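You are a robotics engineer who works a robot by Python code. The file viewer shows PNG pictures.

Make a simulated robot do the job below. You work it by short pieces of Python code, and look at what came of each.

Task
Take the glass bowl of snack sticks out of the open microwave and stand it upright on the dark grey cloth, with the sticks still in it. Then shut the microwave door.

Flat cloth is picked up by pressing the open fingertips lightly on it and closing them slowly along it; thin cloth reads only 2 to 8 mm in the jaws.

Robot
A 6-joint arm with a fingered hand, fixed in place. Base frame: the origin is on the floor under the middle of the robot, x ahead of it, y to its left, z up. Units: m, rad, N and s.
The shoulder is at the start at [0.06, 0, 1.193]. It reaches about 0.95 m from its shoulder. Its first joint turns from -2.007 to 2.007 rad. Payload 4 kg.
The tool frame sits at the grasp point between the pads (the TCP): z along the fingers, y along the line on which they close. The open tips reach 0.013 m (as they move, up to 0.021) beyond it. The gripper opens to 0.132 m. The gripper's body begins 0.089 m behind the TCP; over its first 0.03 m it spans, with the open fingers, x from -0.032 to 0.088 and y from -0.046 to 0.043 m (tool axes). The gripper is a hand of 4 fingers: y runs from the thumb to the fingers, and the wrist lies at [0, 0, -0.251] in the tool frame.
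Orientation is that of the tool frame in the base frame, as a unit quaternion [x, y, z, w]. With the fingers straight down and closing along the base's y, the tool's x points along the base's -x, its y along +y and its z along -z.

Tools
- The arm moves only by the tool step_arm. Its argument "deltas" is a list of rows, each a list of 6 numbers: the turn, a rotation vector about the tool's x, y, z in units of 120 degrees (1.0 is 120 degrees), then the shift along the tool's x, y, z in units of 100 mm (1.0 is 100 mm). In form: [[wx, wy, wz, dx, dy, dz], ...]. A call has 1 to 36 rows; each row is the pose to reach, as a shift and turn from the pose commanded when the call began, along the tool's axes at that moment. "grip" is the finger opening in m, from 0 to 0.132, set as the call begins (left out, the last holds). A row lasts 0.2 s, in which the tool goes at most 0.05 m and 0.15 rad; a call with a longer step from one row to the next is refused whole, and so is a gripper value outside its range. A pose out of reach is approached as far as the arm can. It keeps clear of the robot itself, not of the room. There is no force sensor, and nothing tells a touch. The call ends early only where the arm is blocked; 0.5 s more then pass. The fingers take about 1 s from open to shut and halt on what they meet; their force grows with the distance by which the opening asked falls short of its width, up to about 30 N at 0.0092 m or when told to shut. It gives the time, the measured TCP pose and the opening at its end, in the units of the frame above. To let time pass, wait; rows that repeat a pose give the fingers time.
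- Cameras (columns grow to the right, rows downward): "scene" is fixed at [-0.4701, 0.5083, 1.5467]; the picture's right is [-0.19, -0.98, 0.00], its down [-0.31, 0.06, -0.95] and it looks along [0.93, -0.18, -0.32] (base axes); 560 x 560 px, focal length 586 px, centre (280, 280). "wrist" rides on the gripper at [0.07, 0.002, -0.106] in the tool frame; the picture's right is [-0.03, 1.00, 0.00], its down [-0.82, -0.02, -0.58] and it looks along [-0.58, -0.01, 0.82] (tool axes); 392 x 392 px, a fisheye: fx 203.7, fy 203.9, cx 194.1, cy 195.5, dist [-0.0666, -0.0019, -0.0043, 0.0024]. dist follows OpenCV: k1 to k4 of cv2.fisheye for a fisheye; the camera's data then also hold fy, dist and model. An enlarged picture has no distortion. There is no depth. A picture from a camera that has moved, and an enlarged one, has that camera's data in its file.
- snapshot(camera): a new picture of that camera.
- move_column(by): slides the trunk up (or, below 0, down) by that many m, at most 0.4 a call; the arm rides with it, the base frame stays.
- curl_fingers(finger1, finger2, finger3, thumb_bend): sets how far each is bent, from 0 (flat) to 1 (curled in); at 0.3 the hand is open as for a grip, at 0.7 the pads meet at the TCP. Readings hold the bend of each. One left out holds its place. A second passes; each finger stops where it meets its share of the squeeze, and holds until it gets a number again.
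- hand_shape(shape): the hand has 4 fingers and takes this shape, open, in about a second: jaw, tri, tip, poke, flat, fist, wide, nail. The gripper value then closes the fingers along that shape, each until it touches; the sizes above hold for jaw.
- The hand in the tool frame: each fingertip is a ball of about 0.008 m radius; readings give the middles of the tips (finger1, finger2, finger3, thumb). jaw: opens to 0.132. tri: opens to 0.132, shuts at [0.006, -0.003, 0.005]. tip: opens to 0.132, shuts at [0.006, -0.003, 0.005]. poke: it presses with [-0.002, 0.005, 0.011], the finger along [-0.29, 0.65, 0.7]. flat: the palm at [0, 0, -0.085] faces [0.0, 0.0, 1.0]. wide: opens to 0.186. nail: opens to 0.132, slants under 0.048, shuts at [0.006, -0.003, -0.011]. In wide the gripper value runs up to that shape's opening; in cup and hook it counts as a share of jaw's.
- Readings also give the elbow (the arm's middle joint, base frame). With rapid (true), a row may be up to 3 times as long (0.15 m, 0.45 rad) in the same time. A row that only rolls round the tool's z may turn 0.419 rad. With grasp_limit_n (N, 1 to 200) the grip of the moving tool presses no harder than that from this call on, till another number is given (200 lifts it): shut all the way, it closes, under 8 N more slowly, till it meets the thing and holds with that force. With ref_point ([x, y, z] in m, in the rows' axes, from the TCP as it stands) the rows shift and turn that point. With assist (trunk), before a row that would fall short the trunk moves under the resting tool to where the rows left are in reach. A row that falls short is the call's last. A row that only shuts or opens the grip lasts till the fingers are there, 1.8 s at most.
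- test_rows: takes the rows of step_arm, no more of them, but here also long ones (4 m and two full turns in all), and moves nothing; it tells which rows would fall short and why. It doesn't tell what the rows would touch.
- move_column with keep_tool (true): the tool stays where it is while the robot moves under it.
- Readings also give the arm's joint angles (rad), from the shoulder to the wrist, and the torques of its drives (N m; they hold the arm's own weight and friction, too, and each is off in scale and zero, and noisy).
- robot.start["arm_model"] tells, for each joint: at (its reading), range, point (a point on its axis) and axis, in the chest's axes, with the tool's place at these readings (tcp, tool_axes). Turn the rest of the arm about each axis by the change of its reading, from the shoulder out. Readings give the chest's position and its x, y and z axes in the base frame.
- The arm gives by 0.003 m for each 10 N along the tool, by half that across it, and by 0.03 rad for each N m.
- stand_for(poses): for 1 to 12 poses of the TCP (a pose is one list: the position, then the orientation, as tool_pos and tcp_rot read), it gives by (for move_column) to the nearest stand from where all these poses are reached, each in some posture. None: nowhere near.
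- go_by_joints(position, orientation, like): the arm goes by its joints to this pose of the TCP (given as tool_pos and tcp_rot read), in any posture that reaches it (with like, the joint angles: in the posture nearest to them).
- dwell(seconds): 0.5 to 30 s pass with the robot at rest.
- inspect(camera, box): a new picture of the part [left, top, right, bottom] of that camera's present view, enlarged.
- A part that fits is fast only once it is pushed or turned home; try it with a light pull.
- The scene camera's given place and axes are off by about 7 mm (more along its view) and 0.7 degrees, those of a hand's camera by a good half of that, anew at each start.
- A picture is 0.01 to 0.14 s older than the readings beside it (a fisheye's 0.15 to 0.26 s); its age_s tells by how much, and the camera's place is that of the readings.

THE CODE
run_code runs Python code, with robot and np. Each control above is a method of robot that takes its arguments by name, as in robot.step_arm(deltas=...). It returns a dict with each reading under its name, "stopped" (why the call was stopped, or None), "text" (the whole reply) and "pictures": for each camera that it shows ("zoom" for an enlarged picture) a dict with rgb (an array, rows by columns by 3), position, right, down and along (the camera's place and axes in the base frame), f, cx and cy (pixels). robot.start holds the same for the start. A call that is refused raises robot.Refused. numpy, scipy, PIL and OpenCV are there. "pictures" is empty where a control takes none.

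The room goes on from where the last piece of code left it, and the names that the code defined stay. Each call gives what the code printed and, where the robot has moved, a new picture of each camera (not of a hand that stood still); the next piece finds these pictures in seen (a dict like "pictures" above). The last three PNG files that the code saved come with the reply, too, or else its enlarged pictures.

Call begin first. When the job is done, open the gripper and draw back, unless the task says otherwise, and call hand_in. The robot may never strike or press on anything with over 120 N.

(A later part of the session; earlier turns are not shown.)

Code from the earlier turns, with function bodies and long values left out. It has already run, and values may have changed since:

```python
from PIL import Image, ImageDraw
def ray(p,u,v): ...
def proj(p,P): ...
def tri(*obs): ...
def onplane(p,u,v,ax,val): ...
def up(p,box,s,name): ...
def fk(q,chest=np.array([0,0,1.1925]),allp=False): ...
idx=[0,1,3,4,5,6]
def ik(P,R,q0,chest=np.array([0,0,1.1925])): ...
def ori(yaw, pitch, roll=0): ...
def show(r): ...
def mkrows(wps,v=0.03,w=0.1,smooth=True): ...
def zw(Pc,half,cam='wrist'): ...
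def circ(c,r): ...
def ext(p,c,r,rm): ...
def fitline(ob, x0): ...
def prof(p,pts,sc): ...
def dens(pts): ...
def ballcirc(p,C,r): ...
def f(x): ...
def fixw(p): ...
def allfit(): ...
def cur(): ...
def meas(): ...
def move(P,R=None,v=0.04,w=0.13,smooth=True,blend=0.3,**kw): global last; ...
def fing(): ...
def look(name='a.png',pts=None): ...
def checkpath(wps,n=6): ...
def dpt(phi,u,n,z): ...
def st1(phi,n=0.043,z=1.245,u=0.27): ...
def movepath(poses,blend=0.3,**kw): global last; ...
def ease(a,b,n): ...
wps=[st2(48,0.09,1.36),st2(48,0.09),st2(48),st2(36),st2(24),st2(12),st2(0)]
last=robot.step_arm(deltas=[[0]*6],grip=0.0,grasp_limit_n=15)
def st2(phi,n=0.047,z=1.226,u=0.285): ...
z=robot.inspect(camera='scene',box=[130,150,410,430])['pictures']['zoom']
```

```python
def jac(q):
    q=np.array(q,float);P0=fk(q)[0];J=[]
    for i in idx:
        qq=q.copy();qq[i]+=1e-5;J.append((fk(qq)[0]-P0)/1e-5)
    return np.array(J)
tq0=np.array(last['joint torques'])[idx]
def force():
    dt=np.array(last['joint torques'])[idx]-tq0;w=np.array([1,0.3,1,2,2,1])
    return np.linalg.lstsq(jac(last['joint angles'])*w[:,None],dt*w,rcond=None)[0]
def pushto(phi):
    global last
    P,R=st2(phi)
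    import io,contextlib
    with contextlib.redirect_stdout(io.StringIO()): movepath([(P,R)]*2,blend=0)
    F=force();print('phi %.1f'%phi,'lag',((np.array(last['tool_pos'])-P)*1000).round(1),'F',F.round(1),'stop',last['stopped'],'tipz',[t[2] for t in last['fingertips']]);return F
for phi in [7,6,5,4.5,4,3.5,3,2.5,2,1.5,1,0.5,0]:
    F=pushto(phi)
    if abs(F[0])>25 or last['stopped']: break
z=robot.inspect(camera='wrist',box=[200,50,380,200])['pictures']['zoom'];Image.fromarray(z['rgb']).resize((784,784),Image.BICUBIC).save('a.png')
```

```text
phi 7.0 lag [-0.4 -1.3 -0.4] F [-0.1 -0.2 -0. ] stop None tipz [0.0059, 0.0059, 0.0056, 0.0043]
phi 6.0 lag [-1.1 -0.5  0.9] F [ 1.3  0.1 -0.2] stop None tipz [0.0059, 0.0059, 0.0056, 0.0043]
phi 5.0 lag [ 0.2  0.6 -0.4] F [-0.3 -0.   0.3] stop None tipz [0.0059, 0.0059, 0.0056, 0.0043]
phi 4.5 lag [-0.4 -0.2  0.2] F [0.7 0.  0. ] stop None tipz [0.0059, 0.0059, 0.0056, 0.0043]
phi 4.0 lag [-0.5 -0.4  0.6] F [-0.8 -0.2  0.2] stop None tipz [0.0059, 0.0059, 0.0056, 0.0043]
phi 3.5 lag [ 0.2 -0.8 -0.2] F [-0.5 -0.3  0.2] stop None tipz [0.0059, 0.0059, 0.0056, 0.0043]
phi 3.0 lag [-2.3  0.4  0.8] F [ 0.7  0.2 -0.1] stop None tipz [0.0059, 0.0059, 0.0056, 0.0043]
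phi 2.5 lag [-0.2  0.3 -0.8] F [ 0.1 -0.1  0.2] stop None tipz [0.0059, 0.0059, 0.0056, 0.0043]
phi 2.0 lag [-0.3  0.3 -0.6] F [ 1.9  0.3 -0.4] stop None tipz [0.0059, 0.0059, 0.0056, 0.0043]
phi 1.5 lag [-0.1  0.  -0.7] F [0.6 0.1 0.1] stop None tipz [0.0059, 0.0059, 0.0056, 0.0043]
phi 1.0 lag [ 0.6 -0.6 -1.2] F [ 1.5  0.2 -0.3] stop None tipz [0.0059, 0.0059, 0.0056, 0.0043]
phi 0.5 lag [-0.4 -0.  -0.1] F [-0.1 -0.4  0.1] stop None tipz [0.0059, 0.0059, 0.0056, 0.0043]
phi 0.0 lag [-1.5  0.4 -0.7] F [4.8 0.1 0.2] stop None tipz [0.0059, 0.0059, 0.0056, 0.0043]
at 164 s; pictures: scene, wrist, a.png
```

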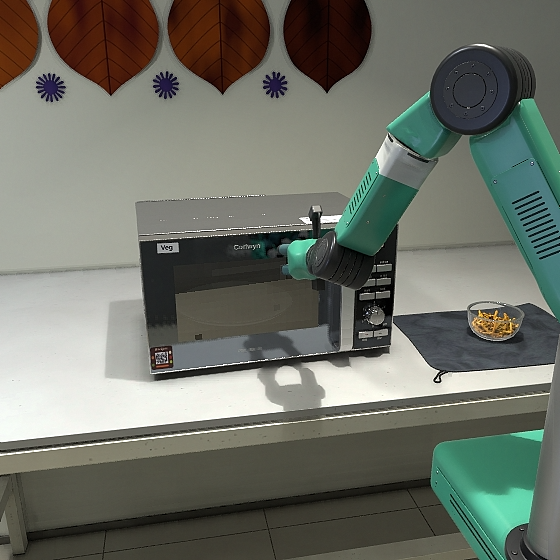

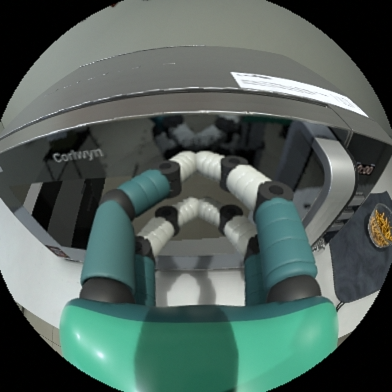

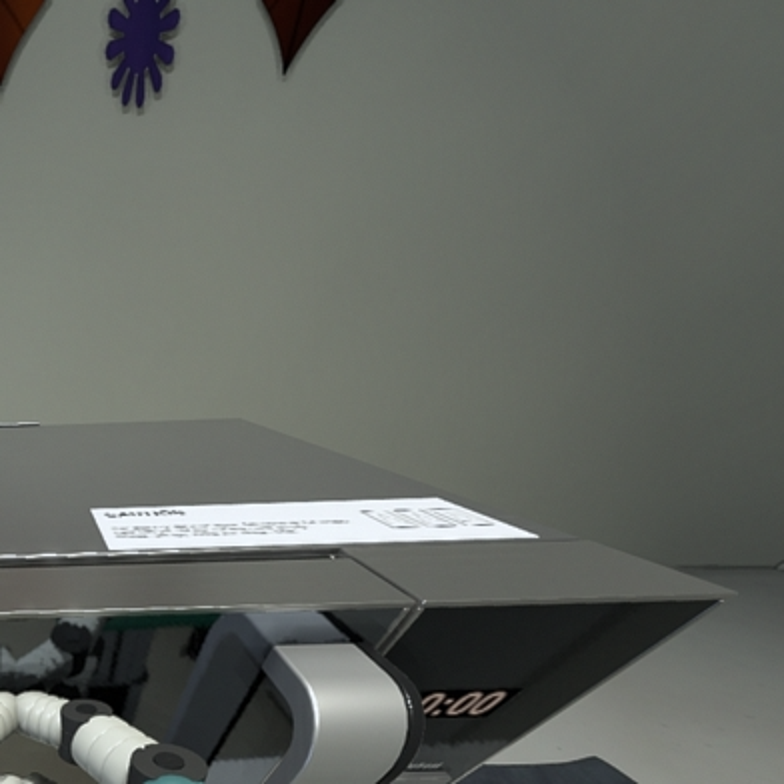

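```python
for phi in [-0.3,-0.6,-0.9,-1.2,-1.5,-1.8,-2.1,-2.4]:
    F=pushto(phi)
    if abs(F[0])>22 or last['stopped']: break
print(last['tool_pos'])
z=robot.inspect(camera='wrist',box=[290,95,380,185])['pictures']['zoom'];Image.fromarray(z['rgb']).resize((784,784),Image.BICUBIC).save('a.png')
z=robot.inspect(camera='wrist',box=[200,50,380,200])['pictures']['zoom'];Image.fromarray(z['rgb']).resize((784,784),Image.BICUBIC).save('b.png')
```

```text
phi -0.3 lag [-3.   0.3 -0.2] F [ 6.9 -0.1  1.1] stop None tipz [0.0059, 0.0059, 0.0056, 0.0043]
phi -0.6 lag [-4.3  0.4 -0.2] F [6.7 0.  1.7] stop None tipz [0.0059, 0.0059, 0.0056, 0.0043]
phi -0.9 lag [-5.6  0.4 -0.2] F [13.   1.1  1.1] stop None tipz [0.0059, 0.0059, 0.0056, 0.0043]
phi -1.2 lag [-6.8 -0.1  0. ] F [14.5  0.5  1.5] stop None tipz [0.0046, 0.0059, 0.0056, 0.0052]
phi -1.5 lag [-8.2 -0.2  0. ] F [16.5  0.2  1. ] stop None tipz [0.0046, 0.0059, 0.0056, 0.0052]
phi -1.8 lag [-9.5  0.   0. ] F [19.   1.9  1.7] stop None tipz [0.0043, 0.0059, 0.0056, 0.0052]
phi -2.1 lag [-10.9   0.2   0. ] F [23.9  2.3  0.9] stop None tipz [0.004, 0.0059, 0.0056, 0.0052]
[0.5761, 0.271, 1.226]
at 168 s; pictures: scene, wrist, a.png, b.png
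```

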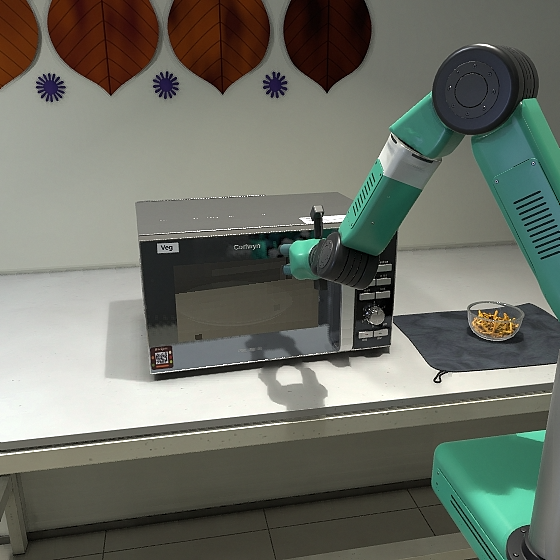

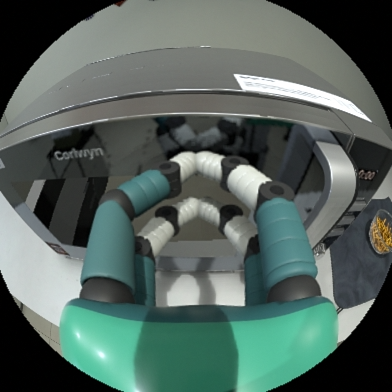

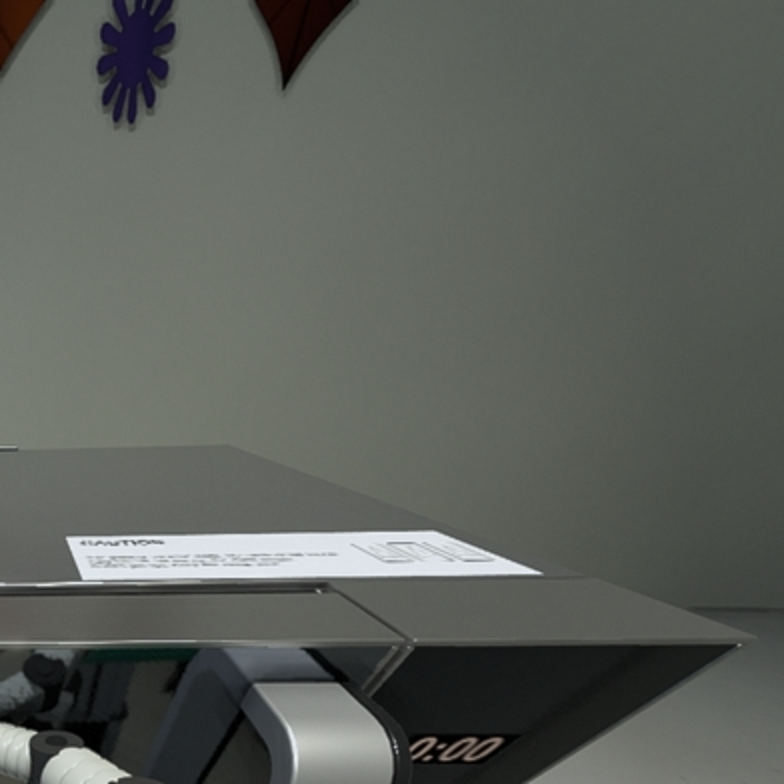

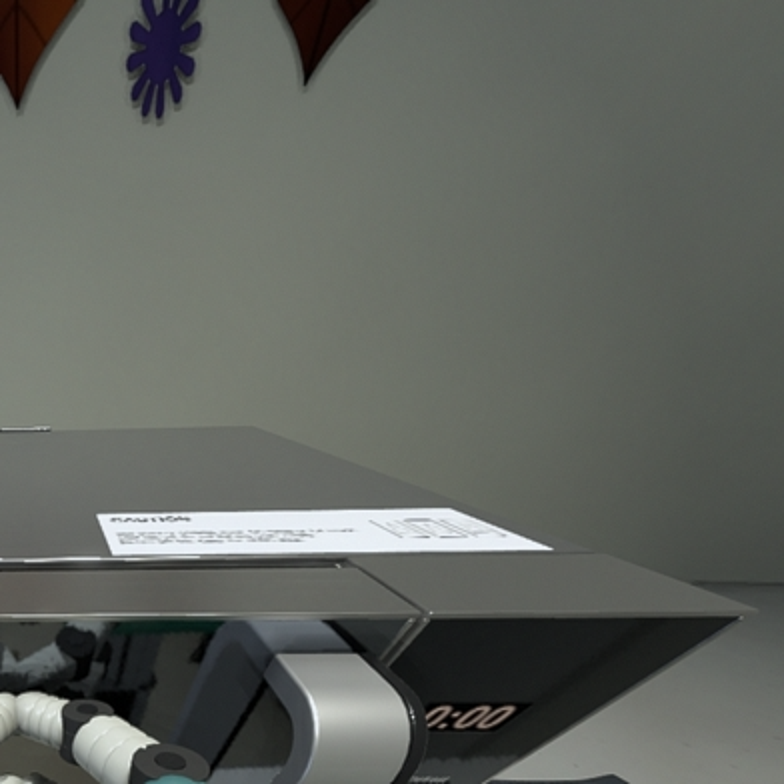

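```python
move(*st2(0,0.10),v=0.01)
robot.dwell(seconds=2)
move([0.51,0.24,1.36],ori(3.3,15),v=0.03)
last=robot.step_arm(deltas=[[0]*6],grip=0.132,grasp_limit_n=200)
move([0.62,0.19,1.36],ori(3.3,40),v=0.03)
robot.dwell(seconds=1)
p,T1=zw(np.array([0.615,0.16,1.272]),35)
Image.fromarray(T1['rgb']).resize((784,784),Image.BICUBIC).save('a.png')
T2=robot.inspect(camera='wrist',box=[30,60,330,300])['pictures']['zoom'];Image.fromarray(T2['rgb']).resize((1176,1176),Image.BICUBIC).save('b.png')
z=robot.inspect(camera='scene',box=[130,150,410,430])['pictures']['zoom'];Image.fromarray(z['rgb']).save('c.png')
```

```text
t 170.0 P [0.5245 0.2693 1.2252] yaw 3.4 pitch 14.6 yz 0.004 w 0.0 stop None q [-0.855, 0.363, 0.0, 2.33, 0.944, -1.021, 1.196]
t 173.9 P [0.5086 0.2415 1.36  ] yaw 3.3 pitch 15.2 yz 0.002 w 0.0 stop None q [-0.829, 0.024, 0.0, 2.21, 1.255, -0.785, 0.681]
t 177.1 P [0.6202 0.1892 1.3606] yaw 3.2 pitch 40.0 yz -0.001 w 0.1319 stop None q [-0.452, 0.19, 0.0, 1.66, 2.532, -0.543, -0.768]
at 178 s; pictures: scene, wrist, a.png, b.png, c.png
```

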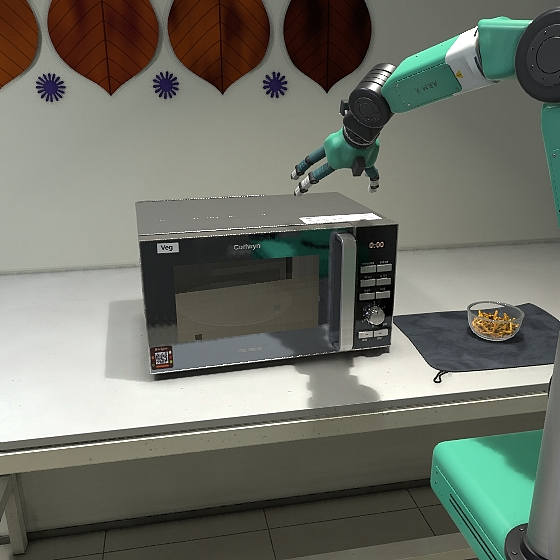

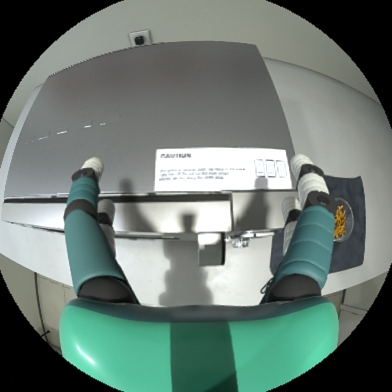

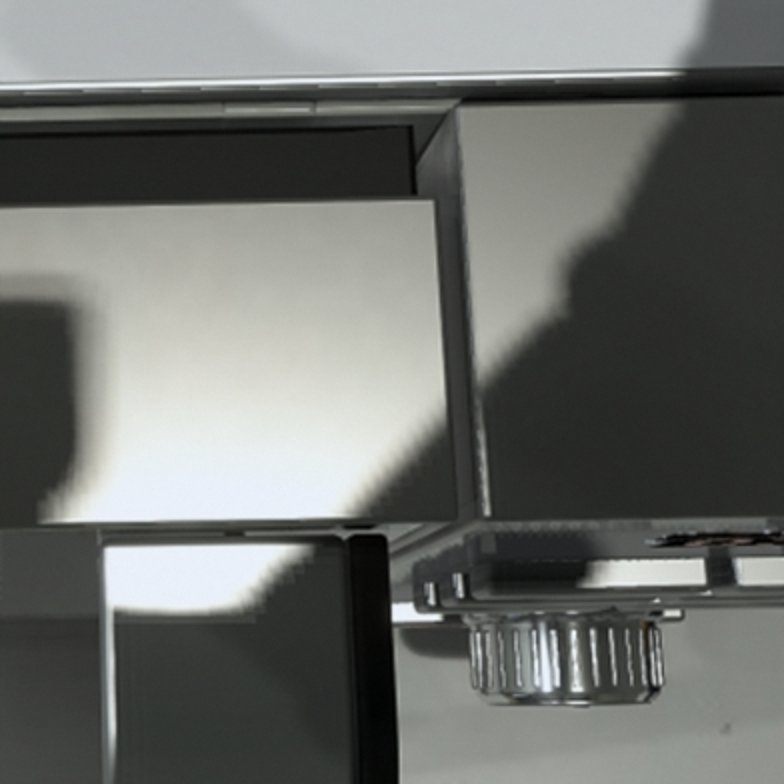

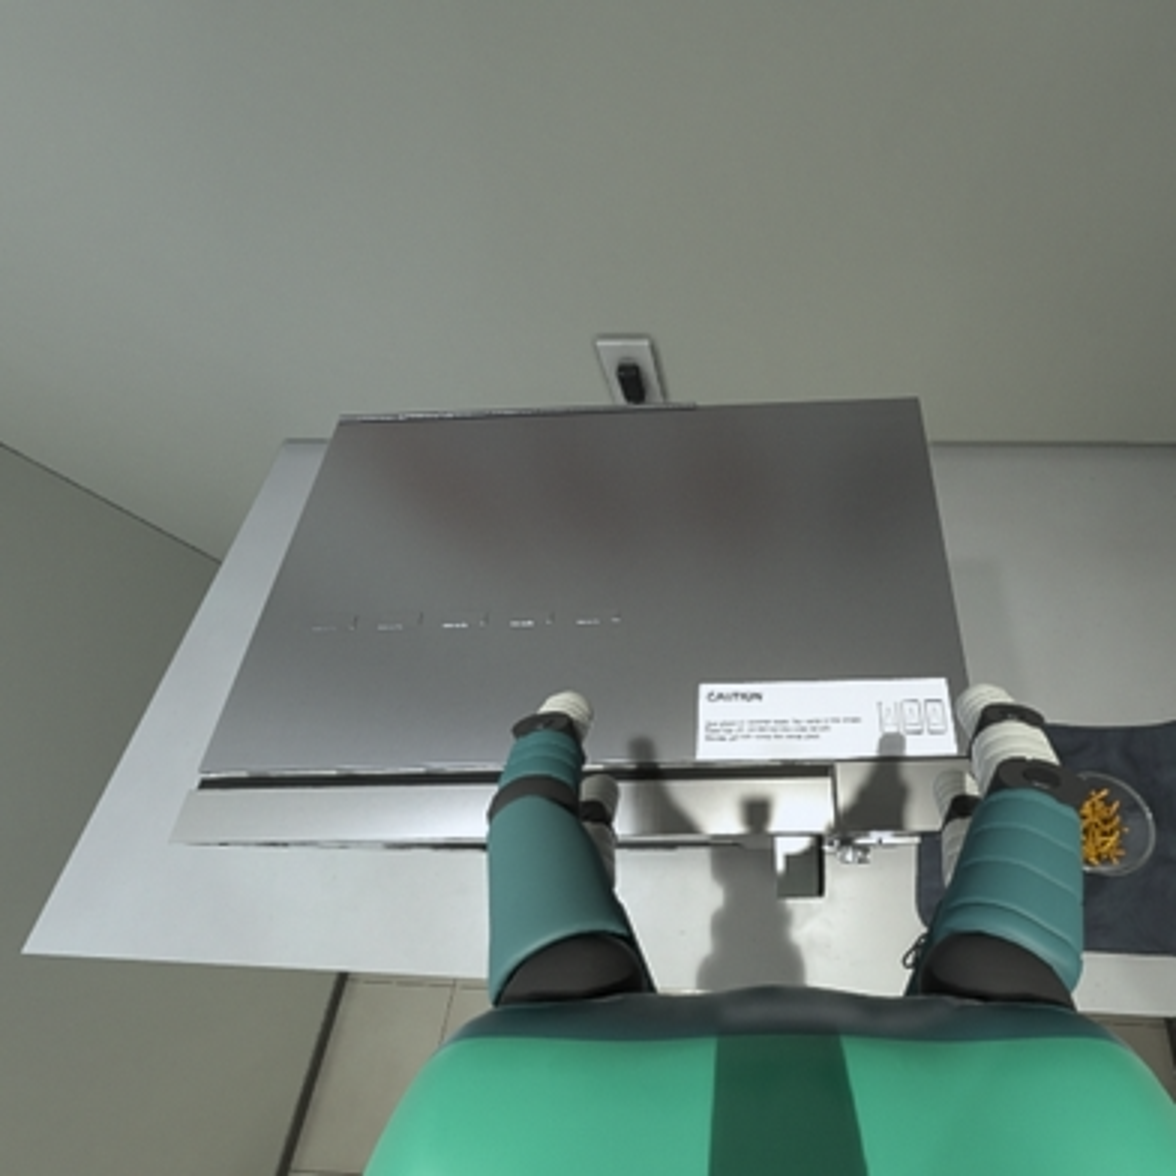

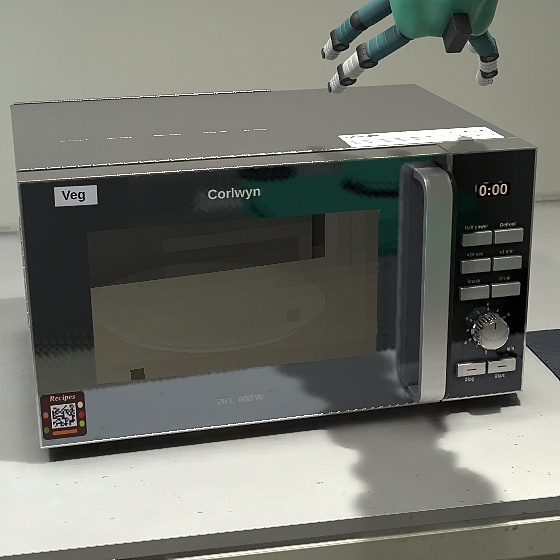

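```python
move([0.46,0.24,1.46],ori(0,25),v=0.03)
robot.dwell(seconds=2);fing()
z=robot.inspect(camera='scene',box=[400,250,560,410])
z=robot.inspect(camera='scene',box=[110,140,430,460])
```

```text
t 180.7 P [0.4595 0.2412 1.4598] yaw -0.1 pitch 24.7 yz -0.001 w 0.1319 stop None q [-0.951, -0.115, 0.0, 1.873, 1.974, -0.932, -0.087]
tips [[0.0172, 0.0743, 0.0047], [-0.0176, 0.074, 0.0053], [-0.0177, -0.0739, 0.0045], [0.0191, -0.0738, 0.0058]] bend [0.3, 0.3, 0.3, 0.3] w 0.1319 tq [0.34, -6.6, -0.32, -7.32, -0.74, 0.12, 0.03]
at 183 s; pictures: scene, wrist, 207_zoom.png, 208_zoom.png
```

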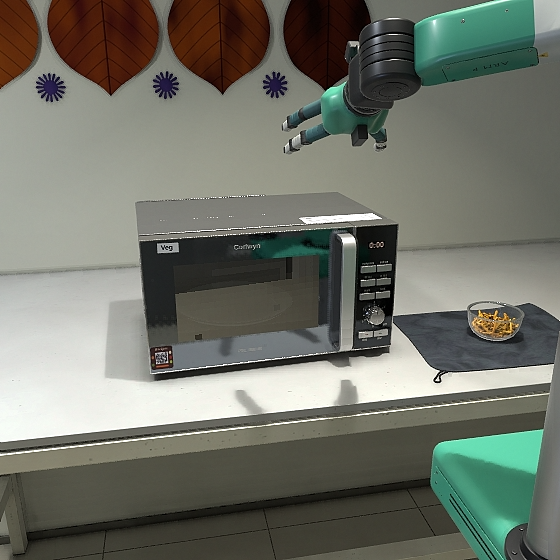

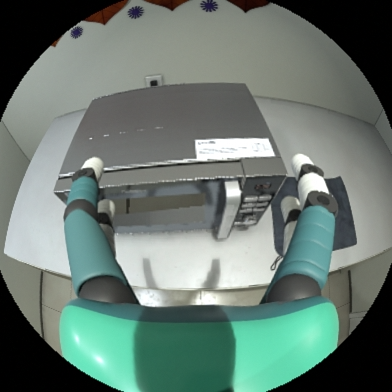

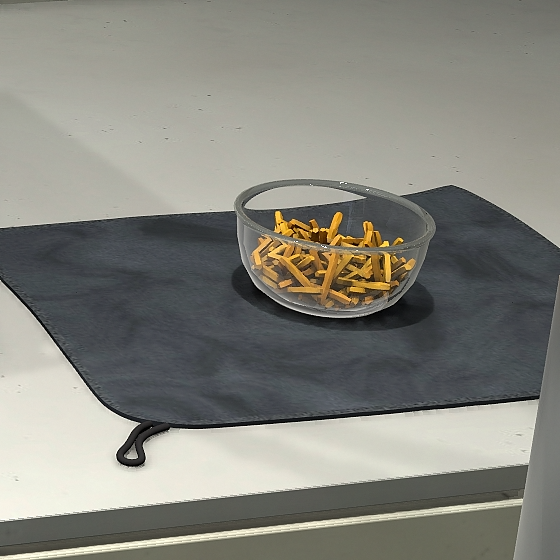

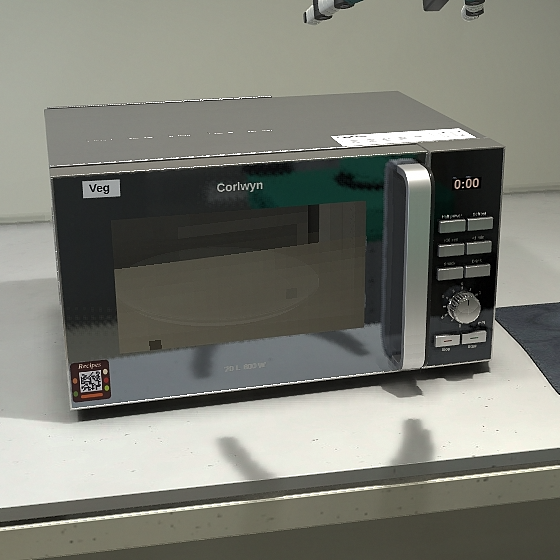

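Request:
hand_in()

```text
Handed in.
```

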